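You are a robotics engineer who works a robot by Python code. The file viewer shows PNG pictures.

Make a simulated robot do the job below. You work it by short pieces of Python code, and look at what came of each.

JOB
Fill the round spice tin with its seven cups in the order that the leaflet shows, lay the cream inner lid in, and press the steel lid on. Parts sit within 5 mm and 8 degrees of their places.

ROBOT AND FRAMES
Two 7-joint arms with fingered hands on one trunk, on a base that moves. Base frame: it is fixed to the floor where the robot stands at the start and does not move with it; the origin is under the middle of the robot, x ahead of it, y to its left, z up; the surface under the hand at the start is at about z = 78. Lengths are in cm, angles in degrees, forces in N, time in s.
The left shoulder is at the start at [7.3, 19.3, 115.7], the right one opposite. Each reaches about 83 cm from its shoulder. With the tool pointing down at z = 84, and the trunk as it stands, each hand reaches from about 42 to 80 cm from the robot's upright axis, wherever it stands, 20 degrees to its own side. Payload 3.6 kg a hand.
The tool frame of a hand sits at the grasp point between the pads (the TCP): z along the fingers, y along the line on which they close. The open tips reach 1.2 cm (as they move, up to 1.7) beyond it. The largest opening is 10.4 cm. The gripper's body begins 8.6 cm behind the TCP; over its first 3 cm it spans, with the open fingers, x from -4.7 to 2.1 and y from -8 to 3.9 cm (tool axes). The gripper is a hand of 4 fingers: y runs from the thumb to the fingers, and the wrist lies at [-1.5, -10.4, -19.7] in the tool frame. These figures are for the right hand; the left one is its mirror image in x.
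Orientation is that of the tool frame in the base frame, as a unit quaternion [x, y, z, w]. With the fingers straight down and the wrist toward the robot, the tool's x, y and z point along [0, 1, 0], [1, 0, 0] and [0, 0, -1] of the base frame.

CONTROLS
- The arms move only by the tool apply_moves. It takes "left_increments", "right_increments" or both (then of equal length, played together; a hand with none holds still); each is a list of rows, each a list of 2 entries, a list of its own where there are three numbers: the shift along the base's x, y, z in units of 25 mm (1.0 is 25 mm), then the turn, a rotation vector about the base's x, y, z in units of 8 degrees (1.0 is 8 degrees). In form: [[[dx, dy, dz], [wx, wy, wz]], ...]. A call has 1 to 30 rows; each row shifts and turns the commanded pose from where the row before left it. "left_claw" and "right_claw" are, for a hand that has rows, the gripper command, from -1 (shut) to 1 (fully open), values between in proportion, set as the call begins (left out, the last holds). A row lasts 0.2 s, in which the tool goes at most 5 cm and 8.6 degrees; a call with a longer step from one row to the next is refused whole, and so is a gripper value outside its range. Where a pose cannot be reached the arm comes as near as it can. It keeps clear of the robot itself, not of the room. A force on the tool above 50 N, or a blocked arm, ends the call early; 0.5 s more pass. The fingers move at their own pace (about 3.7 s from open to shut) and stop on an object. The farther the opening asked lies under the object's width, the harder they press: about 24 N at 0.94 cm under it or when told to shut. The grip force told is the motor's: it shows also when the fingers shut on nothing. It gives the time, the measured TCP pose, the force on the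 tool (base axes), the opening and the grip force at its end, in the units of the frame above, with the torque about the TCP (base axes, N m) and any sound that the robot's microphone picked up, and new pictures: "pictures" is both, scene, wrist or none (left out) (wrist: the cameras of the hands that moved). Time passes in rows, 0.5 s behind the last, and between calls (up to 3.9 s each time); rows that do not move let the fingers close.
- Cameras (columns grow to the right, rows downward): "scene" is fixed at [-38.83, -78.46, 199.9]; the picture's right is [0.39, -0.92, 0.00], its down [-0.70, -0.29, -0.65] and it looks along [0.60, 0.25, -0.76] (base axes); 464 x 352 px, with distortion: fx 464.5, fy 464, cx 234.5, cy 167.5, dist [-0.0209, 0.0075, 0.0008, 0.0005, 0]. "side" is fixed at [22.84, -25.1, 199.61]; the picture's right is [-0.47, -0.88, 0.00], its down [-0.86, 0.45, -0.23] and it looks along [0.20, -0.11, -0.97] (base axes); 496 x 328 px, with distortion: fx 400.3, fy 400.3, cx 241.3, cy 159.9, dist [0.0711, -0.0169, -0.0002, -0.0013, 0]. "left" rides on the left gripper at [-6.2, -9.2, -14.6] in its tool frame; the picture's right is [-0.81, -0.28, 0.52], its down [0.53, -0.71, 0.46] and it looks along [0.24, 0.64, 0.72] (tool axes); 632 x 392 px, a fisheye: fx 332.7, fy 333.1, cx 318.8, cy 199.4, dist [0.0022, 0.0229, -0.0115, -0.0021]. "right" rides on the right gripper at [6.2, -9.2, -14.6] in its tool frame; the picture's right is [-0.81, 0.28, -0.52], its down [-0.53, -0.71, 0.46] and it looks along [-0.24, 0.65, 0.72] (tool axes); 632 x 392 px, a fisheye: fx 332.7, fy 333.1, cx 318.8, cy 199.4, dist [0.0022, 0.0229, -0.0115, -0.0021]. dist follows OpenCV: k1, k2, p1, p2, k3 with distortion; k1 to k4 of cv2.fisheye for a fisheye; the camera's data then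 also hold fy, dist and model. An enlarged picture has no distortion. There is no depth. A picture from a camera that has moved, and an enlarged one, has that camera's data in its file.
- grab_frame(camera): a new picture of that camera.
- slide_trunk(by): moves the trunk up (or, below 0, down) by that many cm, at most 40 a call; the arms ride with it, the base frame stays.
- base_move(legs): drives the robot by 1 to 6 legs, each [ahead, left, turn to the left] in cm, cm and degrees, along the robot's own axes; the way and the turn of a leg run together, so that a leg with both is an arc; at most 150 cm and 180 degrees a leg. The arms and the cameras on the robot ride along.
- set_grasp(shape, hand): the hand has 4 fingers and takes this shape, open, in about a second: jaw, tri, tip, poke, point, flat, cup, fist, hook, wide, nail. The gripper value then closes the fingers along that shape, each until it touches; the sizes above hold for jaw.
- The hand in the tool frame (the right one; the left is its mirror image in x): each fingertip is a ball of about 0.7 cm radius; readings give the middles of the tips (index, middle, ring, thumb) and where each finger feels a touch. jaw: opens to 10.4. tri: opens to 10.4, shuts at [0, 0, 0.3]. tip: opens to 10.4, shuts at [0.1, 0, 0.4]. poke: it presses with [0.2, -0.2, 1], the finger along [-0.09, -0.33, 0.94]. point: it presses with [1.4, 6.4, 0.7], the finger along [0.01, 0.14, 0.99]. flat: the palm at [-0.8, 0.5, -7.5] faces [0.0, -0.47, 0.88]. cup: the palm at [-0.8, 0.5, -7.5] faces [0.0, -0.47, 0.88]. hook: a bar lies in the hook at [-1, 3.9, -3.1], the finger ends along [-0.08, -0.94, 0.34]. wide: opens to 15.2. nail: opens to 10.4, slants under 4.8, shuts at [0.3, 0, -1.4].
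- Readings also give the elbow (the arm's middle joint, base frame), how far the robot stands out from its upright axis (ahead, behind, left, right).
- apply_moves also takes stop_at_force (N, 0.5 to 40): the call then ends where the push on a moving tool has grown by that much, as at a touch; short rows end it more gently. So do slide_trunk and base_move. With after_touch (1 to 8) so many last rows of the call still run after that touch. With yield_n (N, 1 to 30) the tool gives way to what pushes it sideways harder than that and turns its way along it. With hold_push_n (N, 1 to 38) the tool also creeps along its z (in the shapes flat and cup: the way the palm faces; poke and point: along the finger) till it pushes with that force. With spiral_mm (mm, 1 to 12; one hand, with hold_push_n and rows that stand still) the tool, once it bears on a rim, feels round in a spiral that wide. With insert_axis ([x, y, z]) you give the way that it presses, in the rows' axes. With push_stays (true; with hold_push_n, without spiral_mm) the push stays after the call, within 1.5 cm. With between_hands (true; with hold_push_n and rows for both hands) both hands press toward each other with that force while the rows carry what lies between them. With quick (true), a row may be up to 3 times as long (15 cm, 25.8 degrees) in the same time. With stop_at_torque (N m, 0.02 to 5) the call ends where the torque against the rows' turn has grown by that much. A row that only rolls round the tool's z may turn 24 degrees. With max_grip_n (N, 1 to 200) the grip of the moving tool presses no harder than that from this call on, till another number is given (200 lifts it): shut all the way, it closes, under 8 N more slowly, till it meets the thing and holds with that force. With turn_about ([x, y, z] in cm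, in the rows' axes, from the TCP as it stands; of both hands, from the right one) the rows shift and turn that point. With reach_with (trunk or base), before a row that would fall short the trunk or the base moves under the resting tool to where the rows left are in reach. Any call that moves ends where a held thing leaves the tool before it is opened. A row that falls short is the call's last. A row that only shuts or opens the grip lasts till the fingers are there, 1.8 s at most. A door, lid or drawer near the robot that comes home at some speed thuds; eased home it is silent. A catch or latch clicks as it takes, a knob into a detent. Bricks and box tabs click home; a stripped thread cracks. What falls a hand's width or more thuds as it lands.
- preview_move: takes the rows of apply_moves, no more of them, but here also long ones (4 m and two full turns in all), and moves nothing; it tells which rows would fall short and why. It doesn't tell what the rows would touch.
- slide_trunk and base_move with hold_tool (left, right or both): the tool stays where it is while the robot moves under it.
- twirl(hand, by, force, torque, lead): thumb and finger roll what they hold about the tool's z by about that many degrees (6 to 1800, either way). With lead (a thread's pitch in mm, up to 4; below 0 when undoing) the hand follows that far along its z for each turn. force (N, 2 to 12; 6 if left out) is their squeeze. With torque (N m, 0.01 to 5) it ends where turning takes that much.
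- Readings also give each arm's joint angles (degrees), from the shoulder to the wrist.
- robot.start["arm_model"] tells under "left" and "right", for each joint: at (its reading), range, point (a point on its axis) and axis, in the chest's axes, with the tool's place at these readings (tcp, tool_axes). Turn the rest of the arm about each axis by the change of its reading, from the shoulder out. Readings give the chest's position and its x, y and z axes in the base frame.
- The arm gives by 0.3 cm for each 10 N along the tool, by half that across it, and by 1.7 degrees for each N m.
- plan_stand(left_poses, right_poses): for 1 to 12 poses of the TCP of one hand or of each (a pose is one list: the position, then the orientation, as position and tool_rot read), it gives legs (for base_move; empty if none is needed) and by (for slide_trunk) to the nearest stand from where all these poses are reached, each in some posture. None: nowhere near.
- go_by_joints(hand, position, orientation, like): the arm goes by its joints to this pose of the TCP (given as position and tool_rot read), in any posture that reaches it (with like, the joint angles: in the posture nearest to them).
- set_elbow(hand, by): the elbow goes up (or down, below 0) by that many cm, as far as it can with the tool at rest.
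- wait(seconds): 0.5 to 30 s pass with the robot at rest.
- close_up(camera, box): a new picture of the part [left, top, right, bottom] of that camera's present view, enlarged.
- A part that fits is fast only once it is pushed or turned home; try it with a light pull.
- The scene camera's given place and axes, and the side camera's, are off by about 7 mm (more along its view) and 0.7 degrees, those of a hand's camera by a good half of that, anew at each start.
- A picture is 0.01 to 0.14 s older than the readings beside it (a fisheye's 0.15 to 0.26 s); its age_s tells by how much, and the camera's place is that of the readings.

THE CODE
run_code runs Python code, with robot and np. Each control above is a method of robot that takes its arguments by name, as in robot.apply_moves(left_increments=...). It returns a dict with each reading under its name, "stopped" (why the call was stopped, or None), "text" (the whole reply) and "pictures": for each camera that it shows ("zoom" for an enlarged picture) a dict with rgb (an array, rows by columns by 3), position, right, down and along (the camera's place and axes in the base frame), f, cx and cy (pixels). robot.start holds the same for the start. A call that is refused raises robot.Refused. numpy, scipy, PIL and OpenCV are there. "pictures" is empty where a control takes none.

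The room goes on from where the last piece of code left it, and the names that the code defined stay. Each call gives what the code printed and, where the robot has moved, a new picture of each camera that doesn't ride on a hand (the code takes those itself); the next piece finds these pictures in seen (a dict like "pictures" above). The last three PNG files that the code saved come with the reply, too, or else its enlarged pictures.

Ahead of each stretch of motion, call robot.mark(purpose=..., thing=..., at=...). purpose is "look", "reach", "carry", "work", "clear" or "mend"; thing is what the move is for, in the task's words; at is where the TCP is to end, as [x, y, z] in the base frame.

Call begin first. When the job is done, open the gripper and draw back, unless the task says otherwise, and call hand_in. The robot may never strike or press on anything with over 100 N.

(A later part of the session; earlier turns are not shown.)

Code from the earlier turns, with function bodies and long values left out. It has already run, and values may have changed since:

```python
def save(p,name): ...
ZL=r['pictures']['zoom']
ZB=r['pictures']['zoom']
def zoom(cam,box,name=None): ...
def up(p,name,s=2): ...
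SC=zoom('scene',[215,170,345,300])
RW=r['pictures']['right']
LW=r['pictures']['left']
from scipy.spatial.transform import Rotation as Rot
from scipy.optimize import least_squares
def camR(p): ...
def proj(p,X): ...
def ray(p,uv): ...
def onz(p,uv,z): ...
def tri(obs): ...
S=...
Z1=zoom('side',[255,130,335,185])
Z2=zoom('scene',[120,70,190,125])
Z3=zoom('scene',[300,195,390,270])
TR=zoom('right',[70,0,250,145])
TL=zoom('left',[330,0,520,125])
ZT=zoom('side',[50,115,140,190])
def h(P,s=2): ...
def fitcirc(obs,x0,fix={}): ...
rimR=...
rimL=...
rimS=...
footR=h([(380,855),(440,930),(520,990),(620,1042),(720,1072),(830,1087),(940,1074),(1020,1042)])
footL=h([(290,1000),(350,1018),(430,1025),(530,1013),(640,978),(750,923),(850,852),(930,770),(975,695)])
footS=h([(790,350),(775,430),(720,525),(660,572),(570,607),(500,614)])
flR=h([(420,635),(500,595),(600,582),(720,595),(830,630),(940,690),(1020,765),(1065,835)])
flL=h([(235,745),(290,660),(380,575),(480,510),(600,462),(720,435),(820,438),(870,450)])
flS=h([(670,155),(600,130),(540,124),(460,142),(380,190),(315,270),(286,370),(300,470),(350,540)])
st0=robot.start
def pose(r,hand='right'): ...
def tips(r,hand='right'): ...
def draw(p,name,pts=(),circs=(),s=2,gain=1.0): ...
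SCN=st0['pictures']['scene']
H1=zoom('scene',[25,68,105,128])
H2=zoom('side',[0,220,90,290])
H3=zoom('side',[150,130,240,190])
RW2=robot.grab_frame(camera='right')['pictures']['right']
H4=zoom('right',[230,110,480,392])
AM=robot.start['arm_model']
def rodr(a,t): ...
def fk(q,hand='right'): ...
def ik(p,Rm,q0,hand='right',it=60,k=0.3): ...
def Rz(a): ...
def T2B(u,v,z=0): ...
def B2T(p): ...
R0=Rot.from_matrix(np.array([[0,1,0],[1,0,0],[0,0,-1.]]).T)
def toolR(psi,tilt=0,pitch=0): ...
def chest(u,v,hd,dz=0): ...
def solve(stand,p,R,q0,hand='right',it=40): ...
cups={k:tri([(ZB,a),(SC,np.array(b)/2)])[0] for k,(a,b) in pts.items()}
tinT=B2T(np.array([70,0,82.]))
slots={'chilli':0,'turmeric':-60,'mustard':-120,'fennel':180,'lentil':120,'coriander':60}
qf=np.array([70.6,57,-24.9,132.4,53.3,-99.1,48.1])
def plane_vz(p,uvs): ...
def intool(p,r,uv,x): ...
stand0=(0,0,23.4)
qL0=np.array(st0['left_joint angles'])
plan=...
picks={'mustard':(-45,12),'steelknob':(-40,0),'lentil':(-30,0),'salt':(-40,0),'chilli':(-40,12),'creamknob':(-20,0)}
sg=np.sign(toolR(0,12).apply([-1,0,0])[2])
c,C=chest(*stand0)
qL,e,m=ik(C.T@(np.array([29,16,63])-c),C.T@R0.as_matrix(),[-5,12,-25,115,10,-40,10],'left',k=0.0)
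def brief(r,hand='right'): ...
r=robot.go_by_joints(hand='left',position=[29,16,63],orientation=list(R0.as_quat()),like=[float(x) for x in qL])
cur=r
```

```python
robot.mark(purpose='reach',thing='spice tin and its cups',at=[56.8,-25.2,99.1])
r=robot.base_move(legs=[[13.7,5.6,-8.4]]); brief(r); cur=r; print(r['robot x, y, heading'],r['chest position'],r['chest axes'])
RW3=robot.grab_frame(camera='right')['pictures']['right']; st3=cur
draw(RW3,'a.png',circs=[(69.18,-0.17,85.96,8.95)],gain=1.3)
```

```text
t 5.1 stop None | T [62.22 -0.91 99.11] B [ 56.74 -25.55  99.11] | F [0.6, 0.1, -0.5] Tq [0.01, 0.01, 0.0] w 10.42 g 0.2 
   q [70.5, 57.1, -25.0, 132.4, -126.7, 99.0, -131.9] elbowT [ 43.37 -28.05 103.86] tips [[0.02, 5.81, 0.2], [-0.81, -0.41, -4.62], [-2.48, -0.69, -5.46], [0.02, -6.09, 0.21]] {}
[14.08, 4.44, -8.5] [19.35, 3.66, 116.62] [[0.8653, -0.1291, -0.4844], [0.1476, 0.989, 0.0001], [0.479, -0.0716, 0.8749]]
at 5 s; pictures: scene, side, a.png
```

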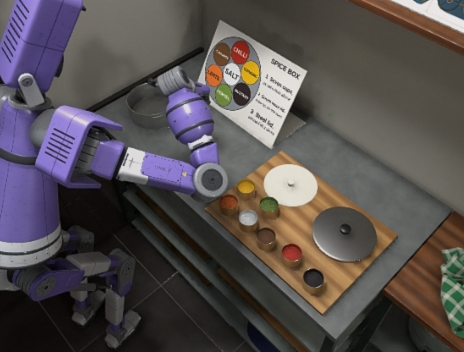

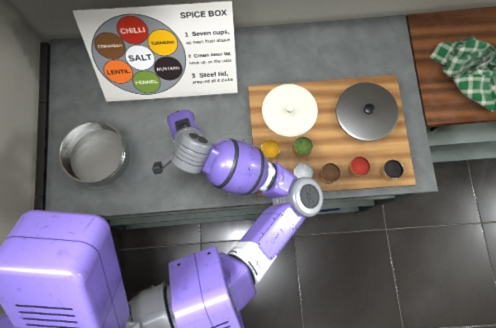

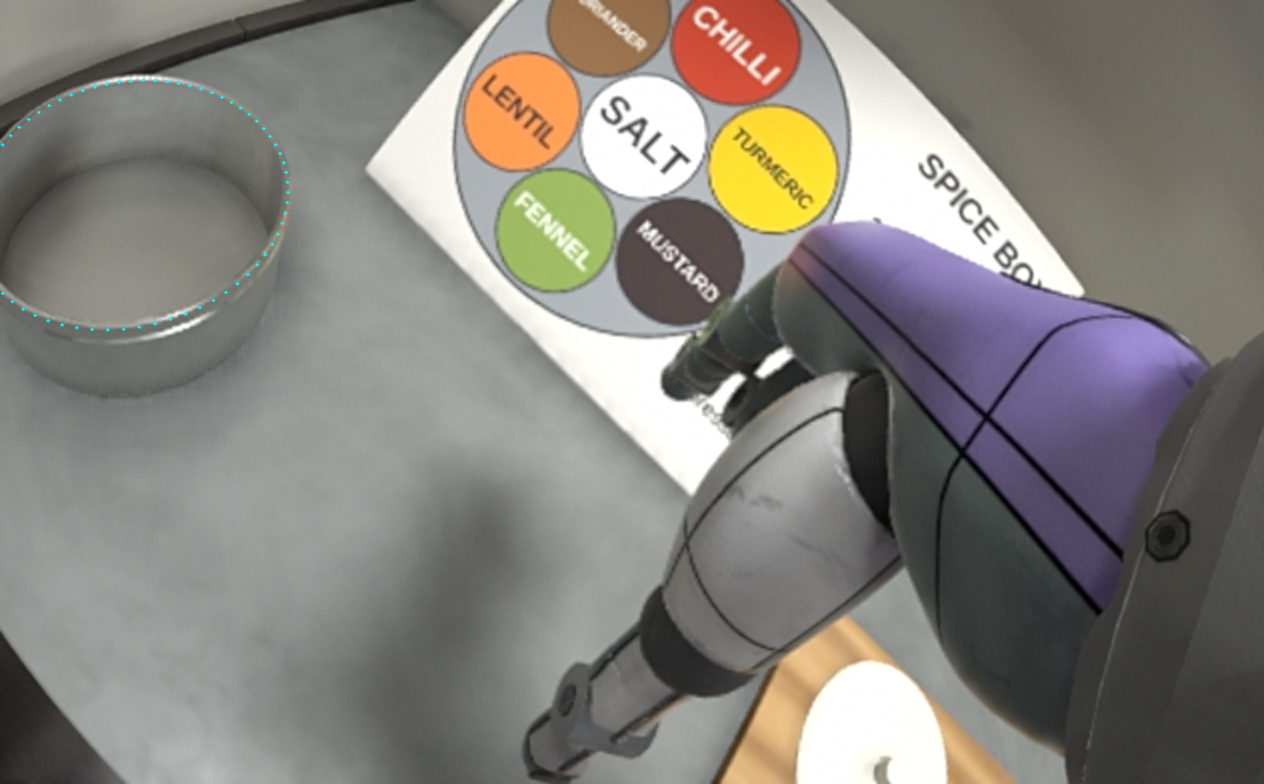

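```python
TR3=zoom('right',[0,30,160,205]); draw(TR3,'a.png',circs=[(69.18,-0.17,85.96,8.95)],gain=1.3)
def solve2(p,R,q0,r=None,k=0.3):
    r=r or cur; c=np.array(r['chest position']);C=np.array(r['chest axes']).T
    U,_,Vt=np.linalg.svd(C);C=U@Vt
    return ik(C.T@(p-c),C.T@R.as_matrix(),q0,'right',60,k)
def world(q,r=None):
    r=r or cur; c=np.array(r['chest position']);C=np.array(r['chest axes']).T
    x,R,P,A=fk(q); return c+C@x,C@R,c+P@C.T
pre=cups['salt']+[0,0,5.5]
for ps in (-40,40):
  for seed in (qf,[40,70,-20,125,50,-80,90]):
    q,e,m=solve2(pre,toolR(ps),seed,k=0.0); print(ps,q,e,m,B2T(world(q)[2][3]))
qS,e,m=solve2(pre,toolR(-40),[40,70,-20,125,50,-80,90],k=0.0)
qa=np.array(cur['right_joint angles'])
for s in np.linspace(0,1,11):
    x,R,P=world(qa+(qS-qa)*s); print(B2T(x),B2T(P[5]),B2T(P[3]))
```

```text
-40 [ 54.61 124.15 -66.25 130.62  39.51 -42.74 108.44] 1.697450753569954e-14 13.380020285376986 [ 24.6  -34.95 129.96]
-40 [ 43.52 127.36 -61.21 130.62  35.19 -38.05 117.9 ] 3.84784715531678e-14 13.37905718883917 [ 26.94 -33.32 132.36]
40 [ -2.81  46.96  62.7  103.08  85.53 -91.25 -46.24] 2.2909370930949295e-14 23.746134288397712 [ 20.51 -33.19  98.45]
40 [ 19.29 130.22 -63.48 103.05  42.01  40.81  46.93] 3.0085851400814726e-14 16.780623428181002 [ 33.7  -30.65 133.33]
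[62.06 -1.04 99.02] [ 52.36  -5.18 118.75] [ 42.95 -28.21 103.94]
[57.66  2.93 96.89] [ 52.65  -6.58 116.51] [ 40.96 -30.74 105.67]
[53.85  5.83 97.06] [ 52.7   -8.3  114.36] [ 38.93 -32.9  107.77]
[52.5   7.3  98.59] [ 52.48 -10.32 112.38] [ 36.92 -34.64 110.22]
[54.    6.82 99.75] [ 51.98 -12.6  110.66] [ 34.98 -35.92 112.97]
[57.13  3.97 99.21] [ 51.2  -15.1  109.28] [ 33.16 -36.74 115.96]
[59.99 -1.21 96.91] [ 50.15 -17.76 108.3 ] [ 31.5  -37.06 119.14]
[61.21 -8.15 93.81] [ 48.87 -20.48 107.8 ] [ 30.03 -36.87 122.45]
[ 60.42 -16.18  91.06] [ 47.38 -23.21 107.82] [ 28.77 -36.18 125.8 ]
[ 57.7  -24.86  89.51] [ 45.72 -25.83 108.38] [ 27.74 -35.   129.13]
[ 52.92 -33.82  89.76] [ 43.96 -28.26 109.49] [ 26.94 -33.32 132.36]
at 5 s; pictures: a.png
```

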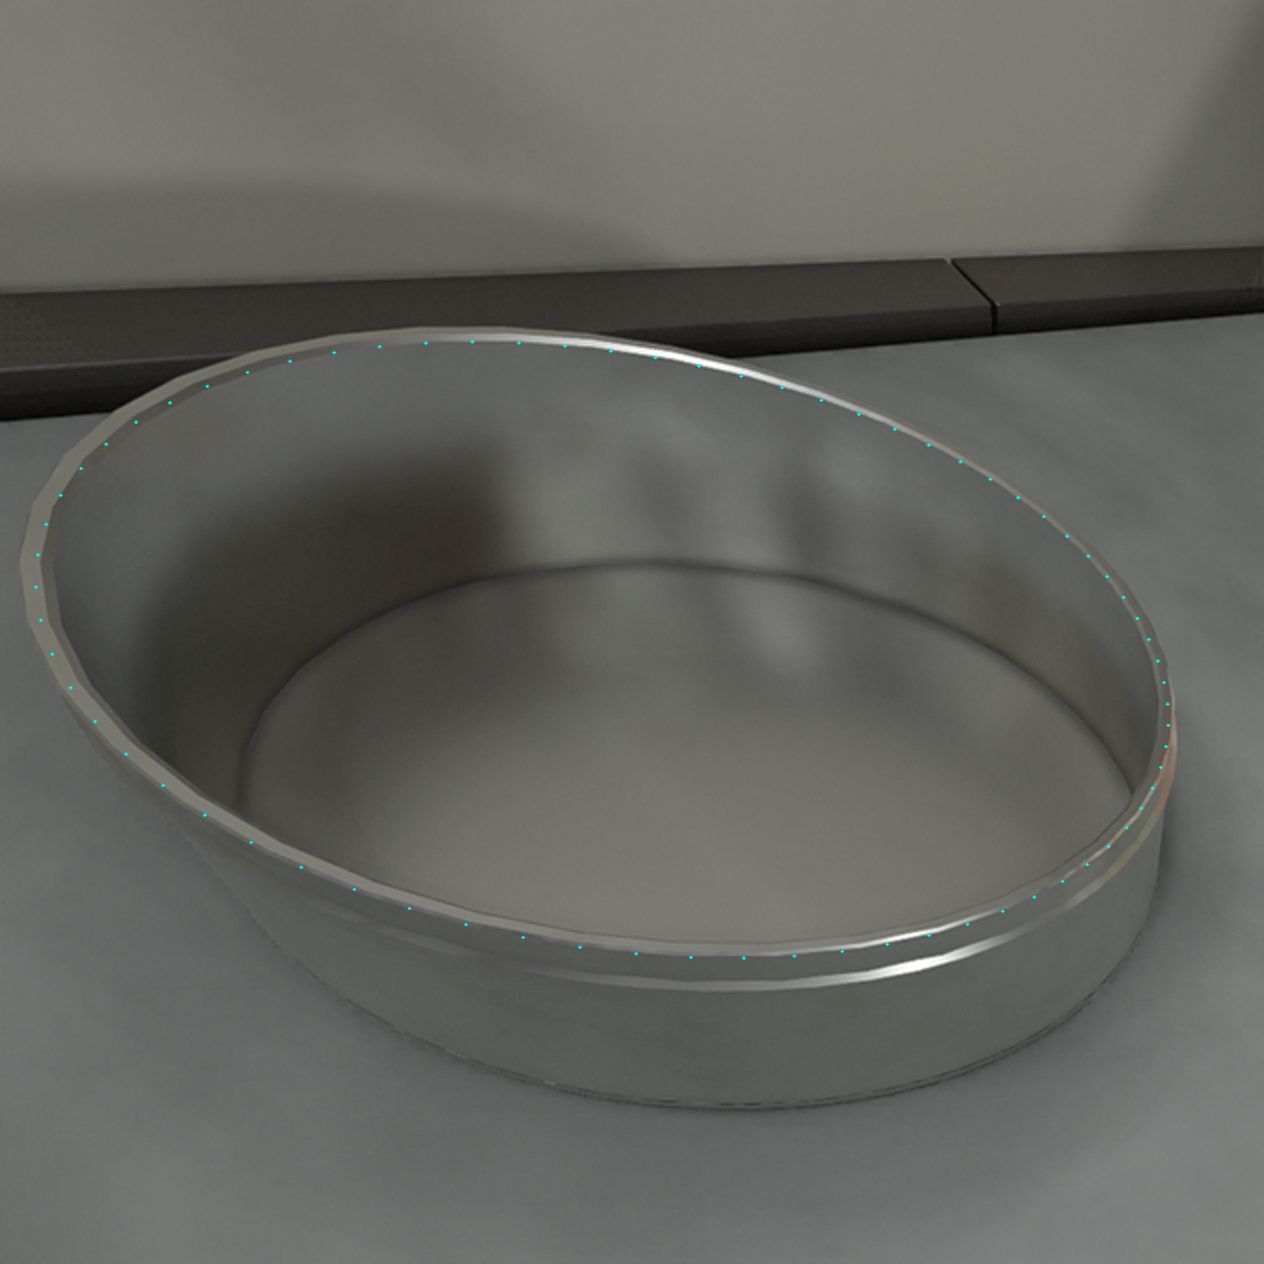

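```python
rimR3=h([(440,333),(560,337),(680,358),(800,391),(920,439),(1020,497),(1100,567),(1150,637),(1168,700),(1160,770),(1120,832),(1040,890),(900,937),(750,951),(600,940),(450,911),(300,860),(180,795),(90,717),(42,630),(32,555),(70,465),(150,402),(300,347)])
RG=np.array(AM['right']['range'])
def solve3(p,R,ez,q0):
    Rm=R.as_matrix()
    def res(q):
        x,Rq,P=world(q); return np.r_[x-p,30*Rot.from_matrix(Rm@Rq.T).as_rotvec(),0.05*(P[3][2]-ez)]
    s=least_squares(res,np.clip(q0,RG[:,0]+1,RG[:,1]-1),bounds=(RG[:,0],RG[:,1])); q=s.x
    return q,round(float(np.linalg.norm(s.fun[:6])),2),round(float(np.minimum(q-RG[:,0],RG[:,1]-q).min()))
pre=cups['salt']+[0,0,7]
for ps in (-40,40):
  for ez in (95,102,110,118):
    q,e,m=solve3(pre,toolR(ps),ez,[10,60,30,120,60,-90,40]); print(ps,ez,q,e,m,B2T(world(q)[2][3]))
qS,e,m=solve3(pre,toolR(-40),108,[10,60,30,120,60,-90,40])
for s in np.linspace(0,1,11):
    x,R,P=world(qa+(qS-qa)*s); print(B2T(x),B2T(P[5]),B2T(P[3]),B2T(x+R@[0,6,0]),B2T(x+R@[0,-6,0]))
```

```text
-40 95 [  1.26  39.83  54.72 131.23  33.02 -99.93  39.65] 0.0 13 [ 19.93 -30.49  95.  ]
-40 102 [-18.45  49.05  59.46 131.23  40.82 -89.13  53.98] 0.0 13 [ 17.21 -34.73 102.  ]
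-40 110 [-42.9   56.16  70.08 131.23  45.77 -77.1   66.77] 0.0 13 [ 16.46 -37.25 110.  ]
-40 118 [-66.    59.19  82.78 131.23  47.79 -67.24  76.47] 0.0 0 [ 17.21 -37.91 116.44]
40 95 [  12.82   42.79   63.65  103.58   76.74 -105.71  -46.67] 0.0 9 [ 24.43 -30.64  95.  ]
40 102 [-13.44  51.38  65.86 103.58  92.31 -84.64 -44.65] 0.0 30 [ 19.18 -35.07 102.  ]
40 110 [-41.27  57.47  73.74 103.58 106.43 -66.47 -47.73] 0.0 25 [ 17.27 -37.41 110.  ]
40 118 [-66.    60.07  83.69 103.59 119.66 -53.61 -54.02] 0.0 0 [ 17.7  -38.   116.45]
[62.06 -1.04 99.02] [ 52.36  -5.18 118.75] [ 42.95 -28.21 103.94] [67.86  0.51 99.02] [56.26 -2.59 99.02]
[ 58.     6.45 100.06] [ 52.61  -7.29 116.87] [ 40.67 -28.98 101.87] [63.81  7.68 99.21] [ 52.19   5.21 100.92]
[ 55.21  10.6  105.82] [ 52.58  -9.62 115.  ] [ 38.04 -29.86 100.27] [ 60.53  11.89 103.36] [ 49.89   9.31 108.28]
[ 55.83   9.95 113.51] [ 52.23 -12.12 113.23] [ 35.16 -30.82  99.19] [ 59.82  12.19 109.62] [ 51.85   7.71 117.4 ]
[ 59.85   4.54 119.42] [ 51.54 -14.72 111.67] [ 32.12 -31.83  98.7 ] [ 62.06   8.44 115.44] [ 57.65   0.63 123.41]
[ 65.27  -4.15 120.86] [ 50.55 -17.36 110.41] [ 29.01 -32.84  98.82] [ 66.26   1.3  118.56] [ 64.28  -9.61 123.16]
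[ 69.4  -13.89 117.31] [ 49.32 -19.96 109.56] [ 25.96 -33.83  99.55] [ 70.57  -8.02 117.76] [ 68.23 -19.75 116.86]
[ 70.27 -22.57 110.29] [ 47.93 -22.44 109.17] [ 23.07 -34.75 100.88] [ 72.96 -17.97 113.05] [ 67.58 -27.16 107.52]
[ 67.3  -28.89 102.23] [ 46.49 -24.7  109.29] [ 20.46 -35.58 102.78] [ 71.85 -26.99 105.65] [ 62.75 -30.8   98.82]
[ 61.12 -32.52  95.4 ] [ 45.13 -26.67 109.91] [ 18.23 -36.27 105.18] [ 66.56 -33.77  97.59] [ 55.67 -31.26  93.21]
[ 52.92 -33.82  91.27] [ 43.96 -28.26 110.99] [ 16.46 -36.8  108.  ] [ 57.52 -37.68  91.27] [ 48.32 -29.96  91.27]
at 5 s; pictures: none, as the robot has not moved
```

```python
qS,e,m=solve3(pre,toolR(-40),101,[10,60,30,120,60,-90,40])
robot.mark(purpose='reach',thing='salt cup',at=[35.1,-52.1,83.4])
r=robot.go_by_joints(hand='right',position=[float(x) for x in pre],orientation=[float(x) for x in toolR(-40).as_quat()],like=[float(x) for x in qS]); brief(r); cur=r; print(r['chest position'])
def grab(cam='right'):
    p=robot.grab_frame(camera=cam)['pictures'][cam]; p['st']=cur; return p
W=grab(); draw(W,'a.png',circs=[(*cups[k],2.82) for k in slots]+[(*cups['salt'],2.82)],gain=1.2)
```

```text
t 9.8 stop None | T [ 52.93 -33.7   91.29] B [ 35.19 -51.95  91.29] | F [-0.4, -0.6, 0.1] Tq [-0.02, 0.0, 0.0] w 10.43 g 0.0 
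   q [-13.8, 46.9, 58.1, 131.3, 39.4, -91.9, 50.9] elbowT [ 17.66 -33.83 100.36] tips [[0.02, 5.81, 0.2], [-0.81, -0.41, -4.62], [-2.48, -0.69, -5.46], [-0.01, -5.84, 0.17]] {}
[19.53, 3.71, 116.68]
at 10 s; pictures: scene, side, a.png
```

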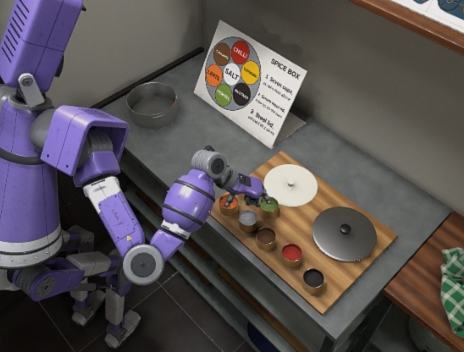

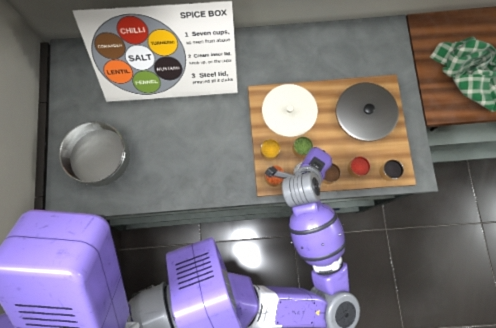

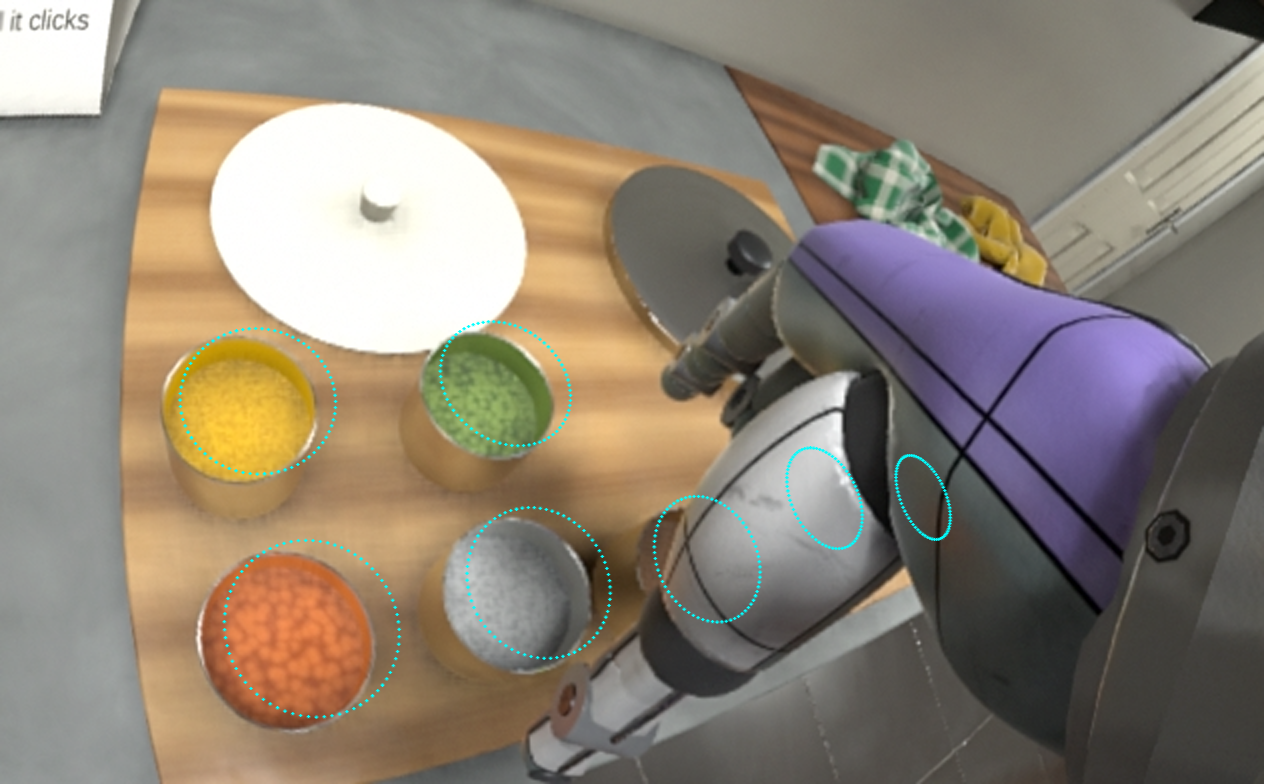

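```python
def zoom(cam,box,name=None):
    r=robot.close_up(camera=cam,box=[int(b) for b in box]); p=r['pictures']['zoom']; p['cam']=cam; p['st']=cur
    return p
for p in (ZB,ZT,Z1,S,H2,H3,ZL): p['cam']='side'
for p in (SC,Z2,Z3,SCN,H1): p['cam']='scene'
for p in (TR,TR3,RW,RW2,RW3,H4,W): p['cam']='right'
for p in (TL,LW): p['cam']='left'
WA=zoom('right',[70,155,310,375]); draw(WA,'a.png')
WB=zoom('right',[60,25,290,190]); draw(WB,'b.png')
ST=zoom('scene',[118,76,188,132]); draw(ST,'c.png',gain=1.6)
```

```text
at 10 s; pictures: a.png, b.png, c.png
```

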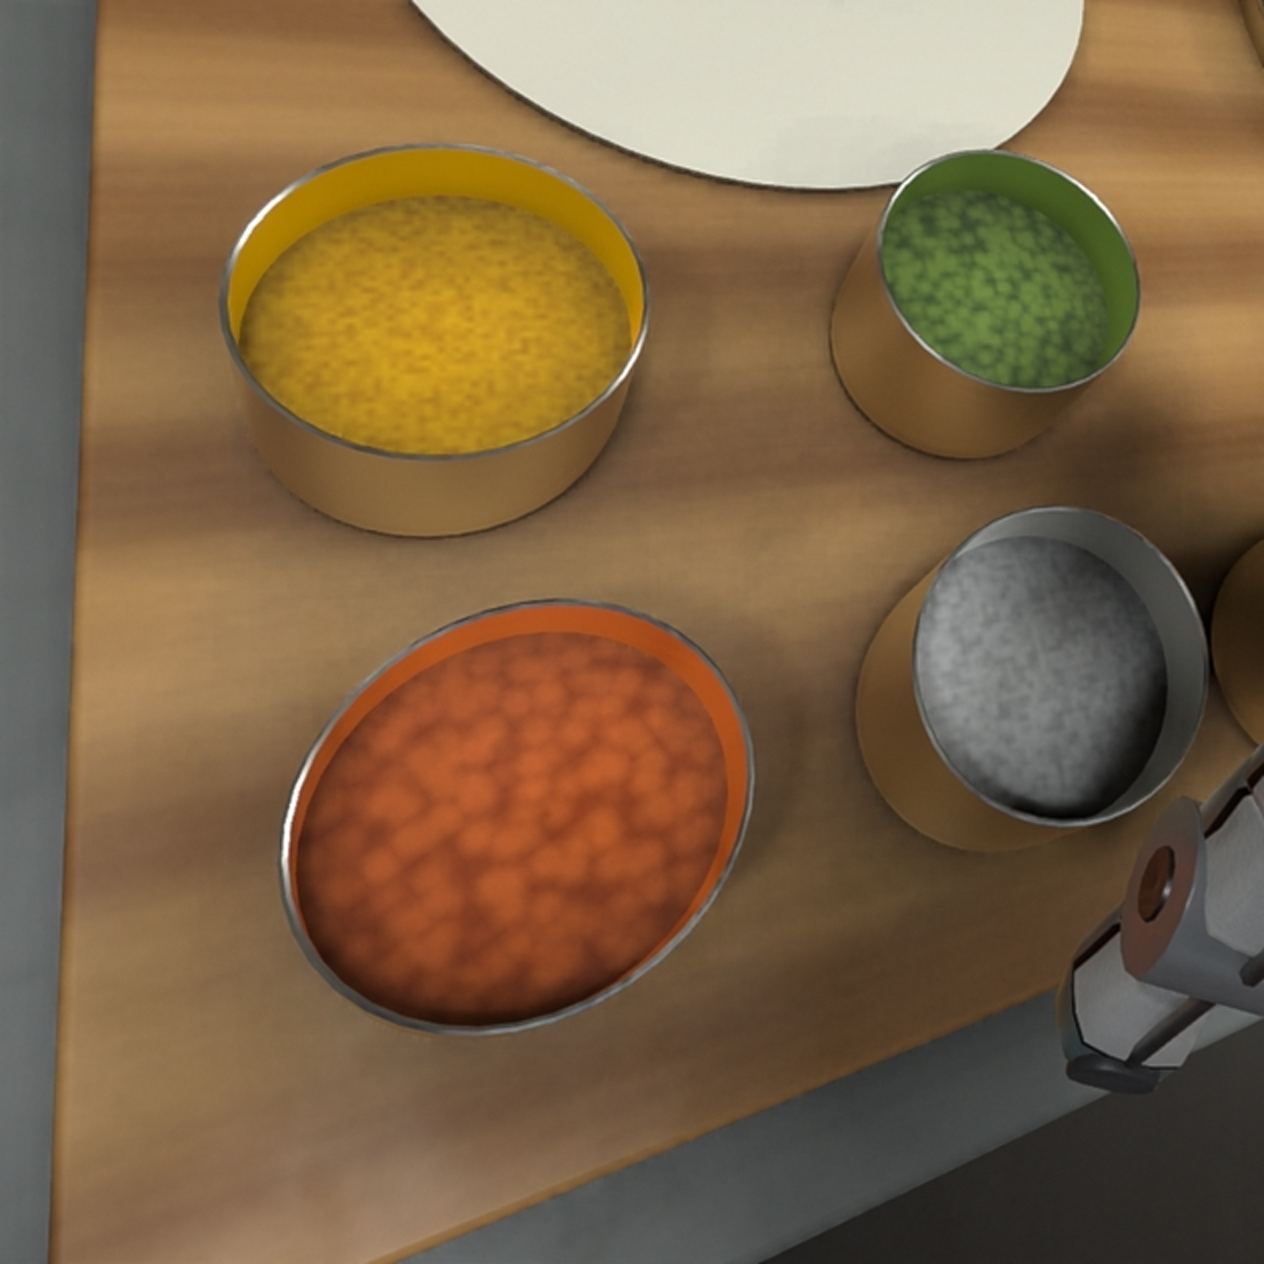

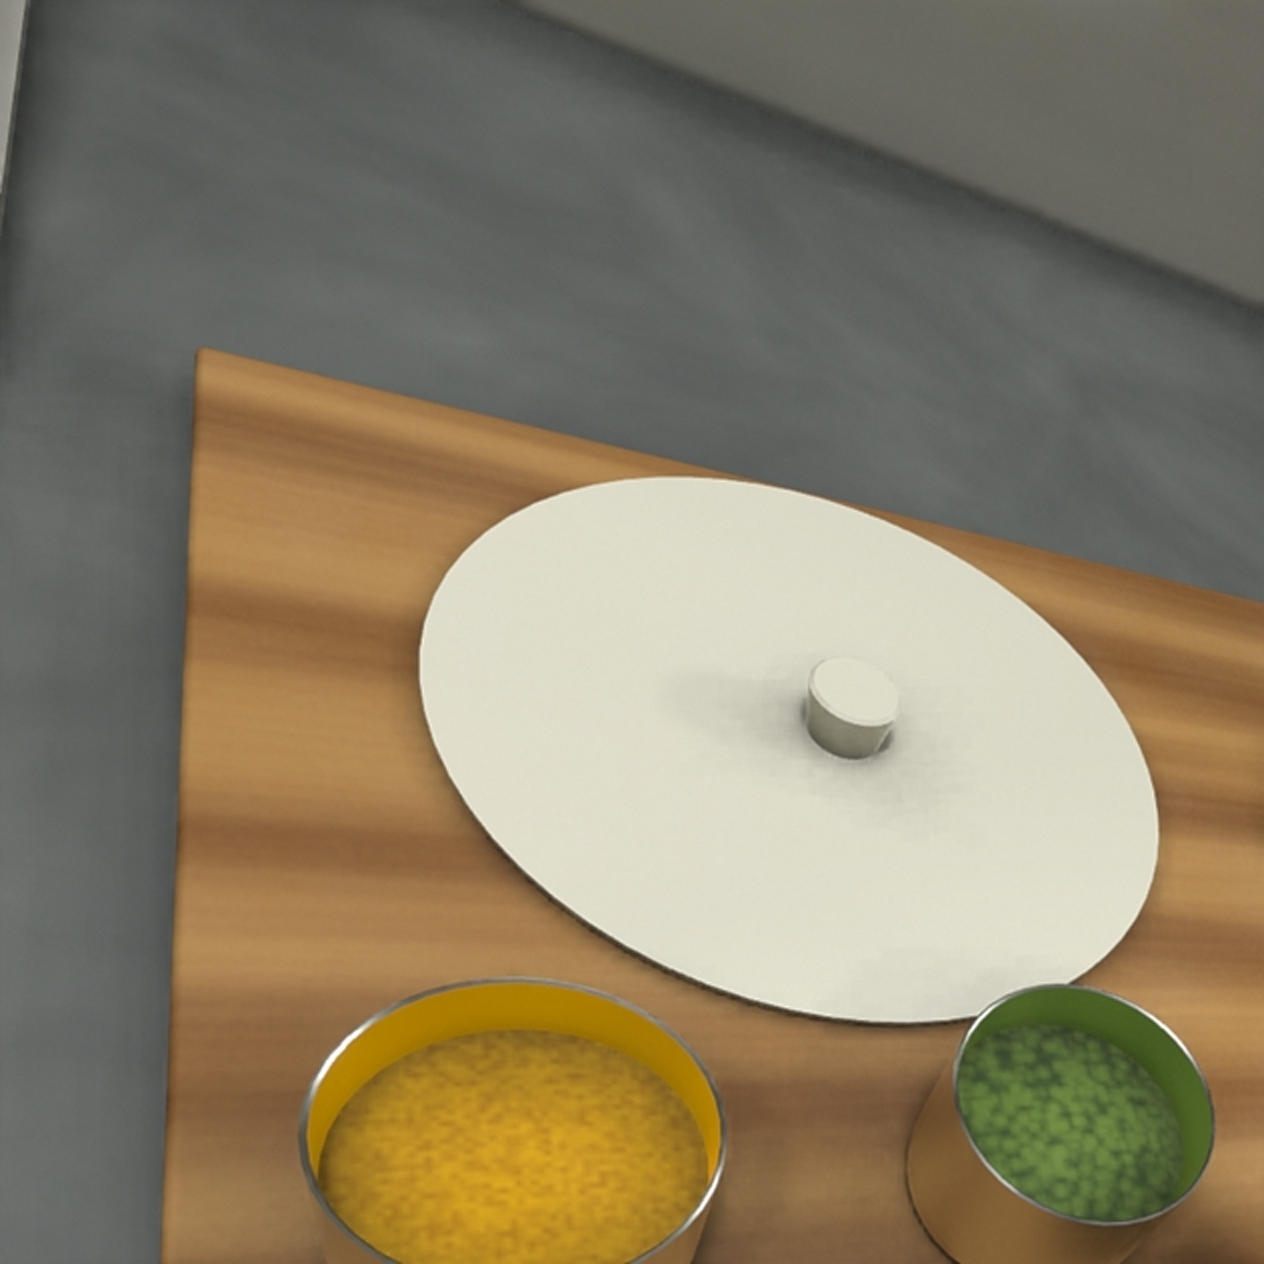

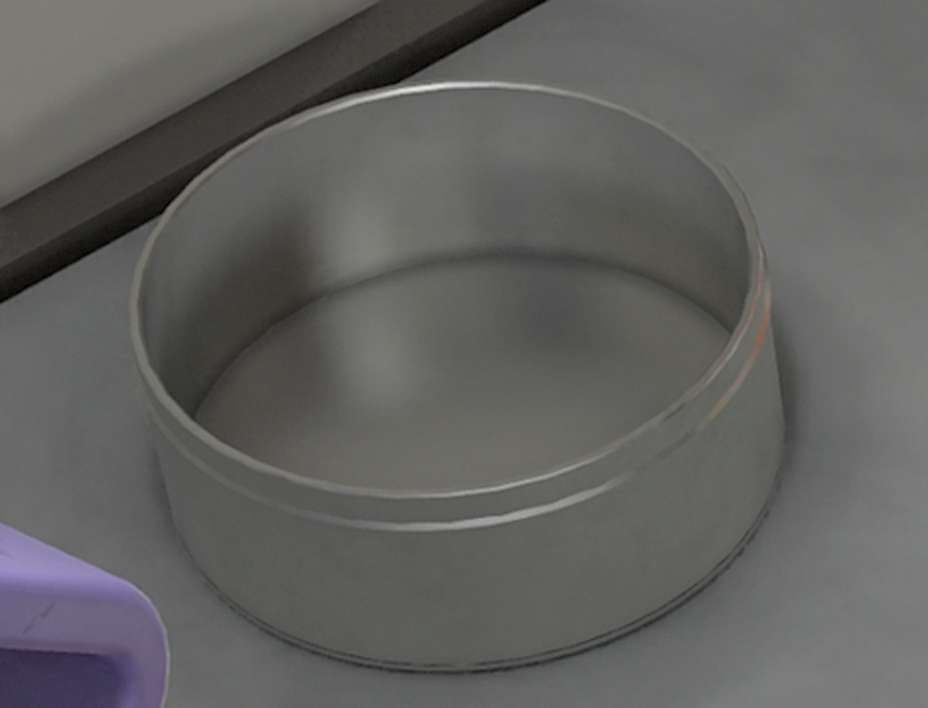

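```python
SF=zoom('scene',[215,175,290,232]); draw(SF,'a.png',tips(cur),gain=1.6)
WF=zoom('right',[290,70,410,220]); draw(WF,'b.png',tips(cur),gain=1.4)
SL=zoom('side',[255,75,405,185]); draw(SL,'c.png',gain=1.0)
```

```text
at 10 s; pictures: a.png, b.png, c.png
```

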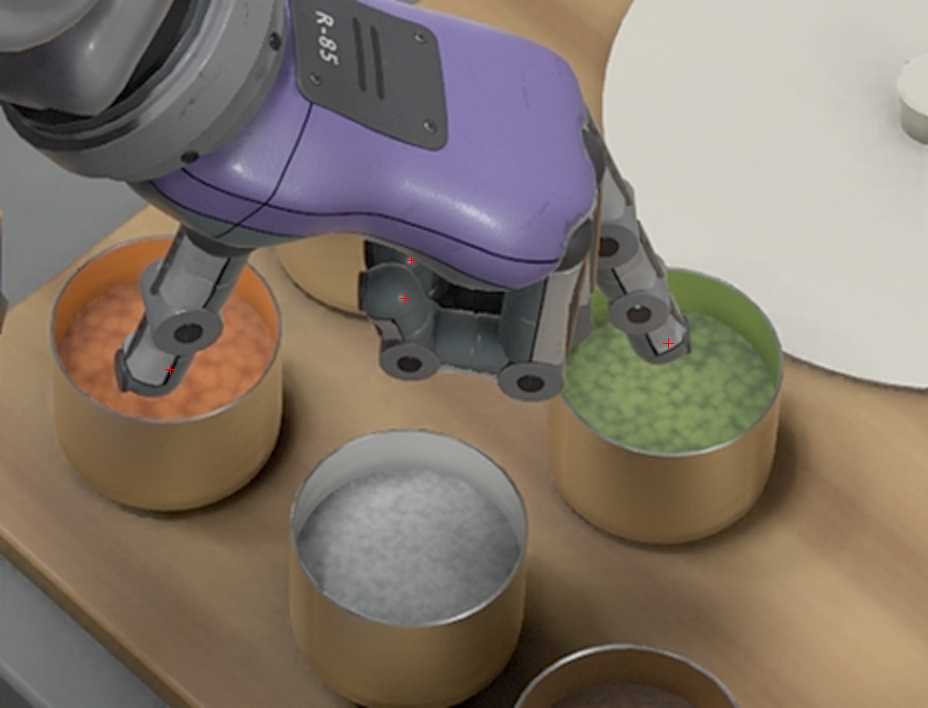

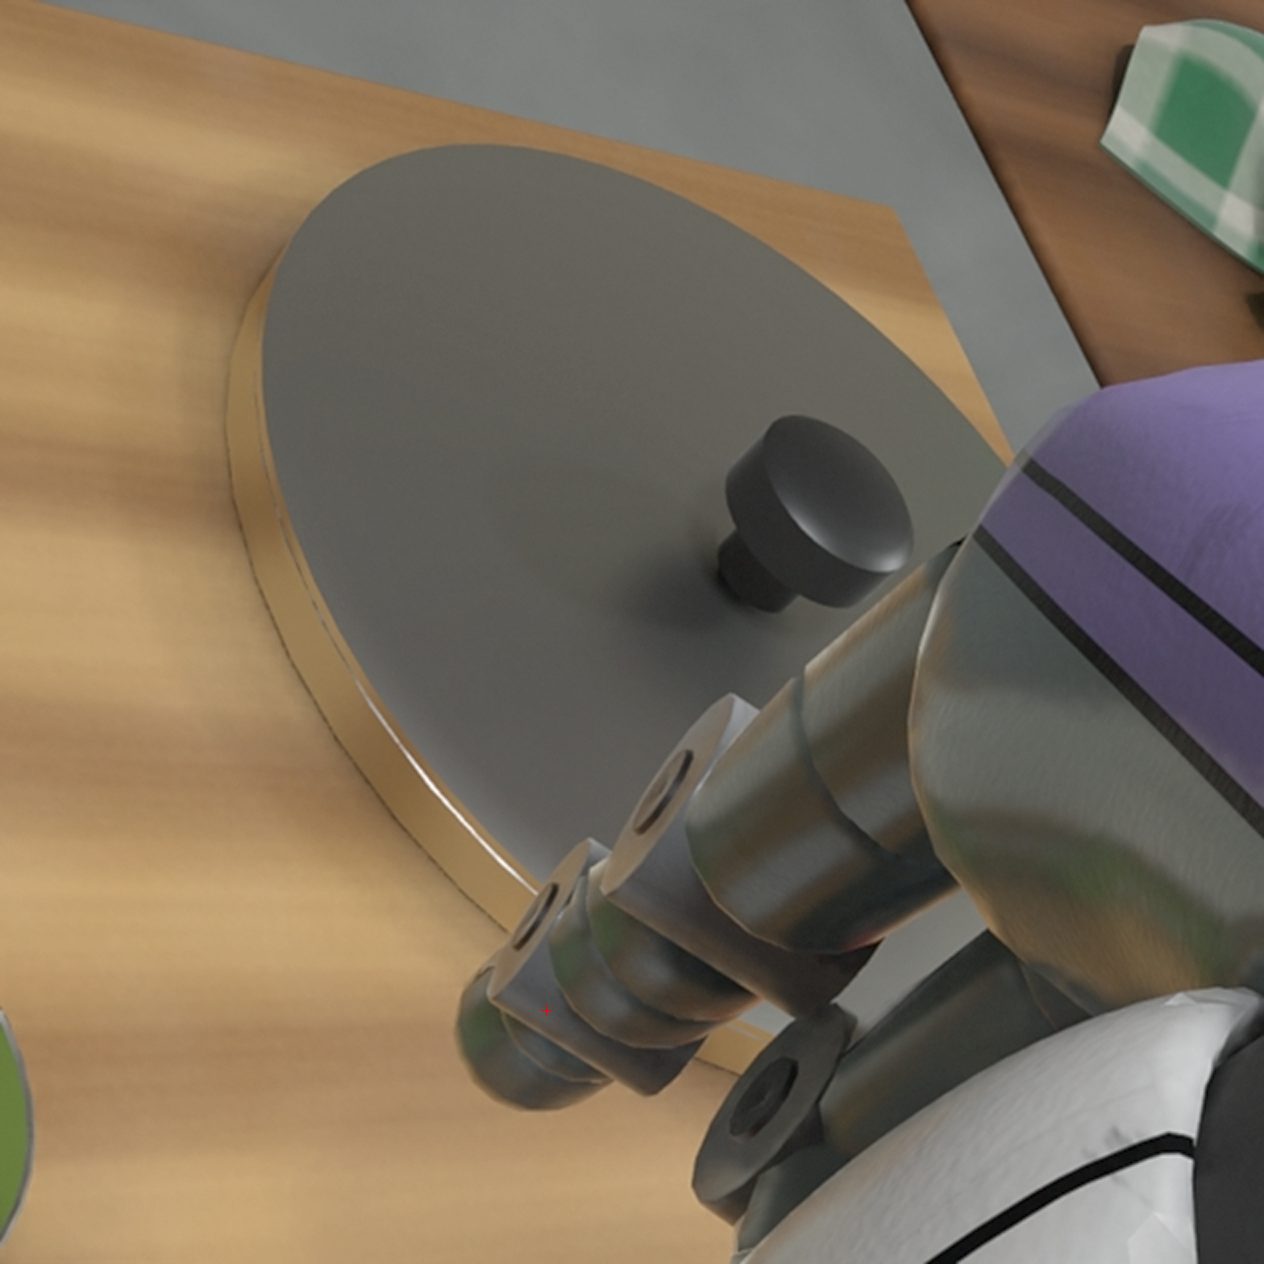

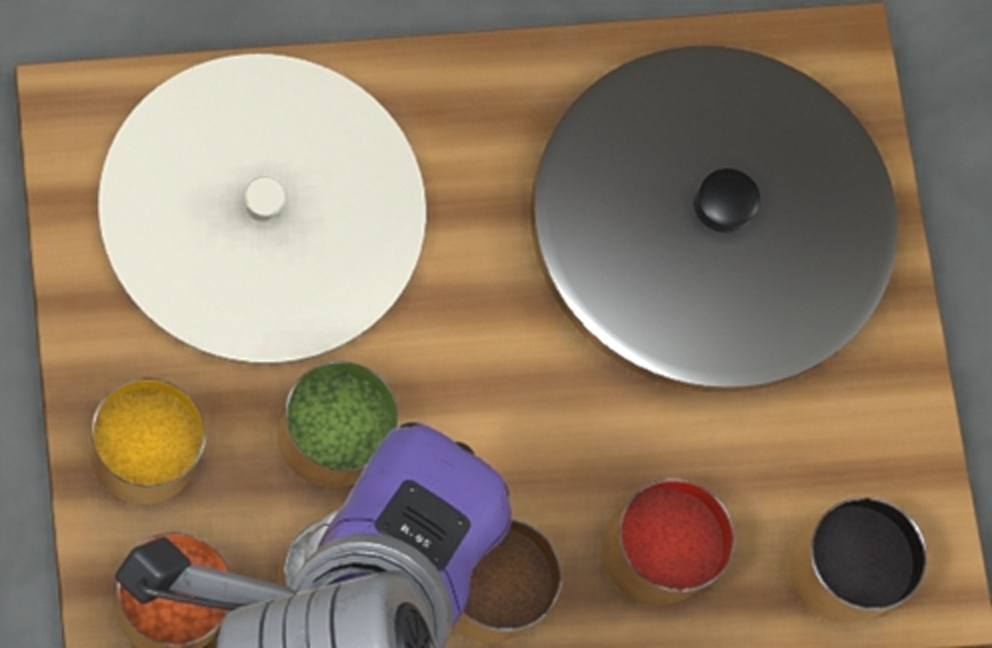

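```python
OBS=[]  # (picture, object, kind, pixels)
def add(p,o,kind,P,s=2): OBS.append((p,o,kind,h(P,s) if s else np.array(P,float)))
for p,P in ((TR,rimR),(TL,rimL),(ZT,rimS),(TR3,rimR3)): add(p,'tin','tinrim',P,0)
for p,P in ((TR,footR),(TL,footL),(ZT,footS)): add(p,'tin','tinfoot',P,0)
add(TR3,'tin','tinfoot',[(420,1041),(550,1084),(660,1103),(760,1108),(880,1096),(1000,1062),(1080,1012)])
add(ST,'tin','tinrim',[(470,85),(370,96),(270,132),(190,190),(143,265),(136,330),(160,395),(230,455),(330,487),(430,495),(540,477),(640,433),(715,370),(755,290),(752,225),(715,162),(640,116),(560,92)])
add(ST,'tin','tinfoot',[(220,597),(290,643),(370,666),(460,672),(560,658),(650,623),(730,563),(770,505)])
add(WA,'turmeric','cuprim',[(440,146),(350,161),(280,196),(235,255),(224,305),(240,365),(290,415),(360,447),(440,458),(530,441),(600,401),(638,345),(647,295),(625,232),(570,181),(510,156)])
add(WA,'turmeric','cupfoot',[(280,482),(340,521),(420,536),(500,526),(570,488)])
add(WA,'fennel','cuprim',[(985,151),(930,163),(893,200),(881,250),(895,305),(935,355),(985,382),(1040,390),(1095,375),(1130,335),(1139,290),(1122,230),(1080,184),(1030,159)])
add(WA,'fennel','cupfoot',[(831,340),(845,390),(890,437),(960,459),(1010,449)])
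add(WA,'lentil','cuprim',[(560,601),(470,618),(380,672),(315,750),(288,820),(287,890),(320,965),(390,1016),(480,1031),(570,1011),(660,957),(725,875),(751,790),(740,705),(690,642),(630,611)])
add(WA,'salt','cuprim',[(1055,508),(995,522),(945,562),(920,620),(917,680),(940,750),(995,805),(1065,824),(1130,806),(1185,755),(1207,680),(1195,605),(1155,547),(1105,516)])
add(WA,'salt','cupfoot',[(857,700),(872,770),(920,828),(985,851)])
add(Z1,'turmeric','cuprim',[(205,111),(130,137),(98,210),(126,284),(215,323),(289,294),(318,225),(289,147)])
add(Z1,'fennel','cuprim',[(590,77),(516,109),(484,180),(511,254),(595,291),(674,259),(706,190),(674,112)])
add(Z1,'salt','cuprim',[(590,387),(512,422),(480,495),(510,570),(597,608),(678,575),(708,503),(676,422)])
add(Z1,'lentil','cuprim',[(255,419),(178,455),(147,525),(340,455),(373,530),(350,600)])
add(SF,'salt','cuprim',[(410,430),(330,455),(293,520),(325,592),(415,624),(495,594),(526,530),(490,458)])
add(SF,'lentil','cuprim',[(150,238),(85,262),(53,325),(85,392),(170,421),(250,392),(281,330),(262,275)])
add(SF,'fennel','cuprim',[(680,270),(750,298),(781,360),(750,428),(670,455),(595,432),(563,390)])
add(SL,'chilli','cuprim',[(675,480),(621,533),(678,591),(734,538),(636,496),(717,497),(718,574),(637,573)])
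add(SL,'mustard','cuprim',[(866,498),(811,550),(872,609),(926,557),(825,514),(908,515),(912,593),(829,592)])
add(ZB,'coriander','cuprim',[(245,231),(221,255),(245,279),(269,256)],1)
add(SC,'chilli','cuprim',[(527,400),(473,445),(527,495),(581,450),(490,413),(567,418)])
add(SC,'mustard','cuprim',[(645,536),(590,585),(648,637),(703,590)])
add(SC,'coriander','cuprim',[(387,311),(333,355),(387,402),(440,358)])
add(WB,'cream','cream',[(680,476),(560,493),(460,555),(420,660),(450,780),(530,878),(650,960),(790,1011),(900,1022),(1100,960),(1158,840),(1120,705),(1010,590),(850,506)])
add(SL,'cream','cream',[(260,54),(145,98),(99,205),(148,318),(265,362),(380,316),(426,208),(378,99)])
add(SC,'cream','cream',[(376,75),(391,25),(402,140),(470,186),(540,196),(620,170),(667,90),(645,25)])
add(H4,'cream','cream',[(960,813),(890,850),(857,980),(865,1080),(1050,850),(1130,945),(1185,1100),(1193,1200)])
add(H4,'turmeric','cuprim',[(830,1108),(790,1130),(771,1205),(880,1135),(915,1205)])
add(WB,'cream','creamknob',[(848,657),(815,668),(810,688),(830,716),(866,726),(893,716),(899,698),(880,668)])
add(SL,'cream','creamknob',[(265,177),(246,196),(266,215),(285,196)])
add(WF,'steel','steel',[(480,144),(380,165),(300,228),(264,340),(278,480),(330,615),(410,750),(490,843),(620,173),(760,240),(890,340),(1000,455)])
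add(SL,'steel','steel',[(705,46),(590,85),(536,200),(590,335),(730,386),(850,338),(897,230),(835,95)])
add(Z3,'steel','steel',[(410,107),(250,160),(170,250),(154,330),(200,470),(320,575),(500,626),(650,590),(740,500),(765,400),(720,265),(590,150)])
add(WF,'steel','steelfoot',[(226,420),(240,530),(290,660),(370,785),(440,868),(500,925)])
add(WF,'steel','steelknob',[(795,415),(768,430),(765,465),(800,527),(850,565),(885,573),(912,545),(895,485),(850,436)])
add(SL,'steel','steelknob',[(728,168),(699,195),(731,226),(761,199)])
# fingertip middles (known places): picture, world point, pixel, sigma cm
tp=tips(cur)
PTS=[(SF,tp[0],h([(661,335)]),0.1),(SF,tp[3],h([(150,367)]),0.12),(SF,tp[2],h([(391,292)]),0.08),(WF,tp[0],h([(532,1030)]),0.06),(H1,tips(st0,'left')[0],h([(597,430)]),0.08),(H1,tips(st0,'left')[1],h([(550,418)]),0.1),(H1,tips(st0,'left')[2],h([(502,392)]),0.1)]
PAR={'scene':np.zeros(6),'side':np.zeros(6),'right':np.zeros(6),'left':np.zeros(6),'tin':np.array([69.3,0.]),'cream':cups['creamknob'][:2].copy(),'steel':cups['steelknob'][:2].copy()}
for k in list(slots)+['salt']: PAR[k]=cups[k][:2].copy()
for k,v in {'tinrim':(85.9,8.95),'tinfoot':(79,9.1),'cuprim':(84.2,2.8),'cupfoot':(80.2,2.8),'cream':(80.5,8.6),'creamknob':(82,1),'steel':(81.3,9.5),'steelfoot':(80.2,9.5),'steelknob':(83.5,1.6)}.items(): PAR['K'+k]=np.array(v,float)
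def cal(p,par=None):
    d=(par or PAR)[p['cam']]; R=camR(p); U,_,Vt=np.linalg.svd(R); R=U@Vt
    R2=Rot.from_rotvec(np.radians(d[3:])).as_matrix()@R; q=dict(p); q['position']=np.asarray(p['position'])+d[:3]@R; q['right'],q['down'],q['along']=R2; return q
EXTRA=[]
def BA(show=True):
    keys=list(PAR); sz=[len(PAR[k]) for k in keys]; ix=np.r_[0,np.cumsum(sz)]
    loc=[ray(p,uv)@np.linalg.inv(camR(p)) for p,o,k,uv in OBS]
    def un(v): return {k:v[ix[i]:ix[i+1]] for i,k in enumerate(keys)}
    def res(v,parts=False):
        P=un(v); out=[]; cc={}
        for (p,o,k,uv),l in zip(OBS,loc):
            if id(p) not in cc: cc[id(p)]=cal(p,P)
            q=cc[id(p)]; z,r=P['K'+k]; d=l@camR(q); X=q['position']+d*((z-q['position'][2])/d[:,2])[:,None]
            out.append((np.hypot(*(X[:,:2]-P[o]).T)-r)/(0.05 if p['cam'] in('right','left') else 0.07)*min(1,np.sqrt(12/len(l))))
        if parts: return out
        for p,X,uv,sg in PTS:
            q=cal(p,P); d=ray(q,uv)[0]; e=X-q['position']; out.append((e-d*(e@d))/sg)
        for c,(a,b) in {'scene':(0.6,0.5),'side':(0.6,0.5),'right':(0.35,0.3),'left':(0.35,0.3)}.items(): out.append(P[c]/np.array([a,a,a*1.5,b,b,b]))
        for f in EXTRA: out.append(np.atleast_1d(f(P)))
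        return np.concatenate(out)
    s=least_squares(res,np.concatenate([PAR[k] for k in keys]),loss='soft_l1'); PAR.update(un(s.x))
    sd=un(np.sqrt(np.diag(np.linalg.pinv(s.jac.T@s.jac))))
    if show:
        for k in keys: print(k,PAR[k],'+-',sd[k])
        print([(o,k,p['cam'],round(float(np.sqrt(np.mean(e**2))),1)) for (p,o,k,uv),e in zip(OBS,res(s.x,True)) if np.sqrt(np.mean(e**2))>1])
        for p,X,uv,sg in PTS:
            q=cal(p); d=ray(q,uv)[0]; e=X-q['position']; print(e-d*(e@d),end=' ')
EXTRA.append(lambda P:(P['Ksteelfoot'][0]-P['Kcupfoot'][0])/0.1)
BA()
```

```text
scene [ 0.6   0.3   0.67  0.    0.21 -0.49] +- [0.32 0.34 0.35 0.14 0.13 0.09]
side [ 0.05 -0.38  0.    0.21  0.3  -0.52] +- [0.29 0.42 0.23 0.2  0.13 0.09]
right [-0.11  0.05  0.71 -0.3   0.23 -0.06] +- [0.1  0.09 0.12 0.07 0.08 0.08]
left [ 0.31  0.62 -0.37 -0.1  -0.15  0.04] +- [0.21 0.15 0.19 0.19 0.19 0.24]
tin [69.96  0.18] +- [0.12 0.1 ]
cream [ 55.25 -58.94] +- [0.11 0.11]
steel [ 43.14 -79.76] +- [0.1  0.16]
chilli [ 29.07 -67.5 ] +- [0.08 0.12]
turmeric [ 46.39 -46.75] +- [0.08 0.08]
mustard [ 23.77 -75.43] +- [0.09 0.14]
fennel [ 42.45 -55.83] +- [0.08 0.09]
lentil [ 38.68 -43.93] +- [0.06 0.06]
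coriander [ 31.52 -58.77] +- [0.08 0.1 ]
salt [ 35.4  -51.72] +- [0.06 0.08]
Ktinrim [85.2   9.08] +- [0.18 0.02]
Ktinfoot [78.15  9.17] +- [0.19 0.04]
Kcuprim [83.18  2.84] +- [0.18 0.01]
Kcupfoot [79.05  2.8 ] +- [0.22 0.04]
Kcream [79.35  8.77] +- [0.19 0.03]
Kcreamknob [80.82  1.09] +- [0.19 0.02]
Ksteel [80.03  9.58] +- [0.2  0.03]
Ksteelfoot [78.99  9.67] +- [0.22 0.11]
Ksteelknob [82.45  1.6 ] +- [0.19 0.02]
[('tin', 'tinrim', 'right', 1.1), ('tin', 'tinfoot', 'right', 1.4), ('cream', 'cream', 'right', 3.7), ('cream', 'creamknob', 'right', 1.2), ('steel', 'steel', 'side', 1.3)]
[ 0.18 -0.13  0.1 ] [ 0.31 -0.33  0.11] [ 0.21 -0.21  0.09] [-0.11 -0.25  0.26] [-0.17 -0.07 -0.21] [-0.12 -0.18 -0.26] [-0.09 -0.16 -0.23]
at 10 s; pictures: none, as the robot has not moved
```

```python
OBS_all=list(OBS); PTS_all=list(PTS)
OBS[:]=[o for o in OBS if not any(o[0] is x for x in (TR,TL,H4))]
PTS[:]=[o for o in PTS if o[0] is not H1]
BA()
```

```text
scene [ 0.72  0.01  0.14  0.05  0.18 -0.63] +- [0.31 0.34 0.36 0.14 0.13 0.12]
side [ 0.39 -0.5  -0.48  0.19  0.37 -0.65] +- [0.35 0.44 0.22 0.21 0.16 0.11]
right [ 0.21 -0.11  0.64 -0.38  0.16  0.01] +- [0.08 0.06 0.09 0.12 0.12 0.13]
left [-0.  0.  0. -0. -0. -0.] +- [0.35 0.35 0.53 0.3  0.3  0.3 ]
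tin [70.1  -0.01] +- [0.13 0.12]
cream [ 55.18 -59.19] +- [0.11 0.1 ]
steel [ 43.06 -80.01] +- [0.12 0.14]
chilli [ 28.96 -67.7 ] +- [0.09 0.1 ]
turmeric [ 46.29 -46.97] +- [0.08 0.07]
mustard [ 23.64 -75.63] +- [0.11 0.12]
fennel [ 42.37 -56.05] +- [0.08 0.08]
lentil [ 38.61 -44.16] +- [0.06 0.06]
coriander [ 31.43 -58.98] +- [0.08 0.09]
salt [ 35.34 -51.94] +- [0.07 0.07]
Ktinrim [85.49  9.1 ] +- [0.15 0.03]
Ktinfoot [78.41  9.14] +- [0.17 0.06]
Kcuprim [83.55  2.84] +- [0.1  0.01]
Kcupfoot [79.42  2.79] +- [0.16 0.04]
Kcream [79.66  8.77] +- [0.13 0.03]
Kcreamknob [81.14  1.09] +- [0.13 0.02]
Ksteel [80.39  9.61] +- [0.13 0.03]
Ksteelfoot [79.38  9.72] +- [0.16 0.11]
Ksteelknob [82.81  1.6 ] +- [0.12 0.02]
[('tin', 'tinfoot', 'right', 1.5), ('cream', 'cream', 'scene', 1.0), ('cream', 'creamknob', 'right', 1.2), ('steel', 'steel', 'side', 1.1)]
[0.04 0.03 0.03] [ 0.16 -0.22  0.04] [ 0.05 -0.08  0.01] [-0.06  0.02 -0.03]
at 10 s; pictures: none, as the robot has not moved
```

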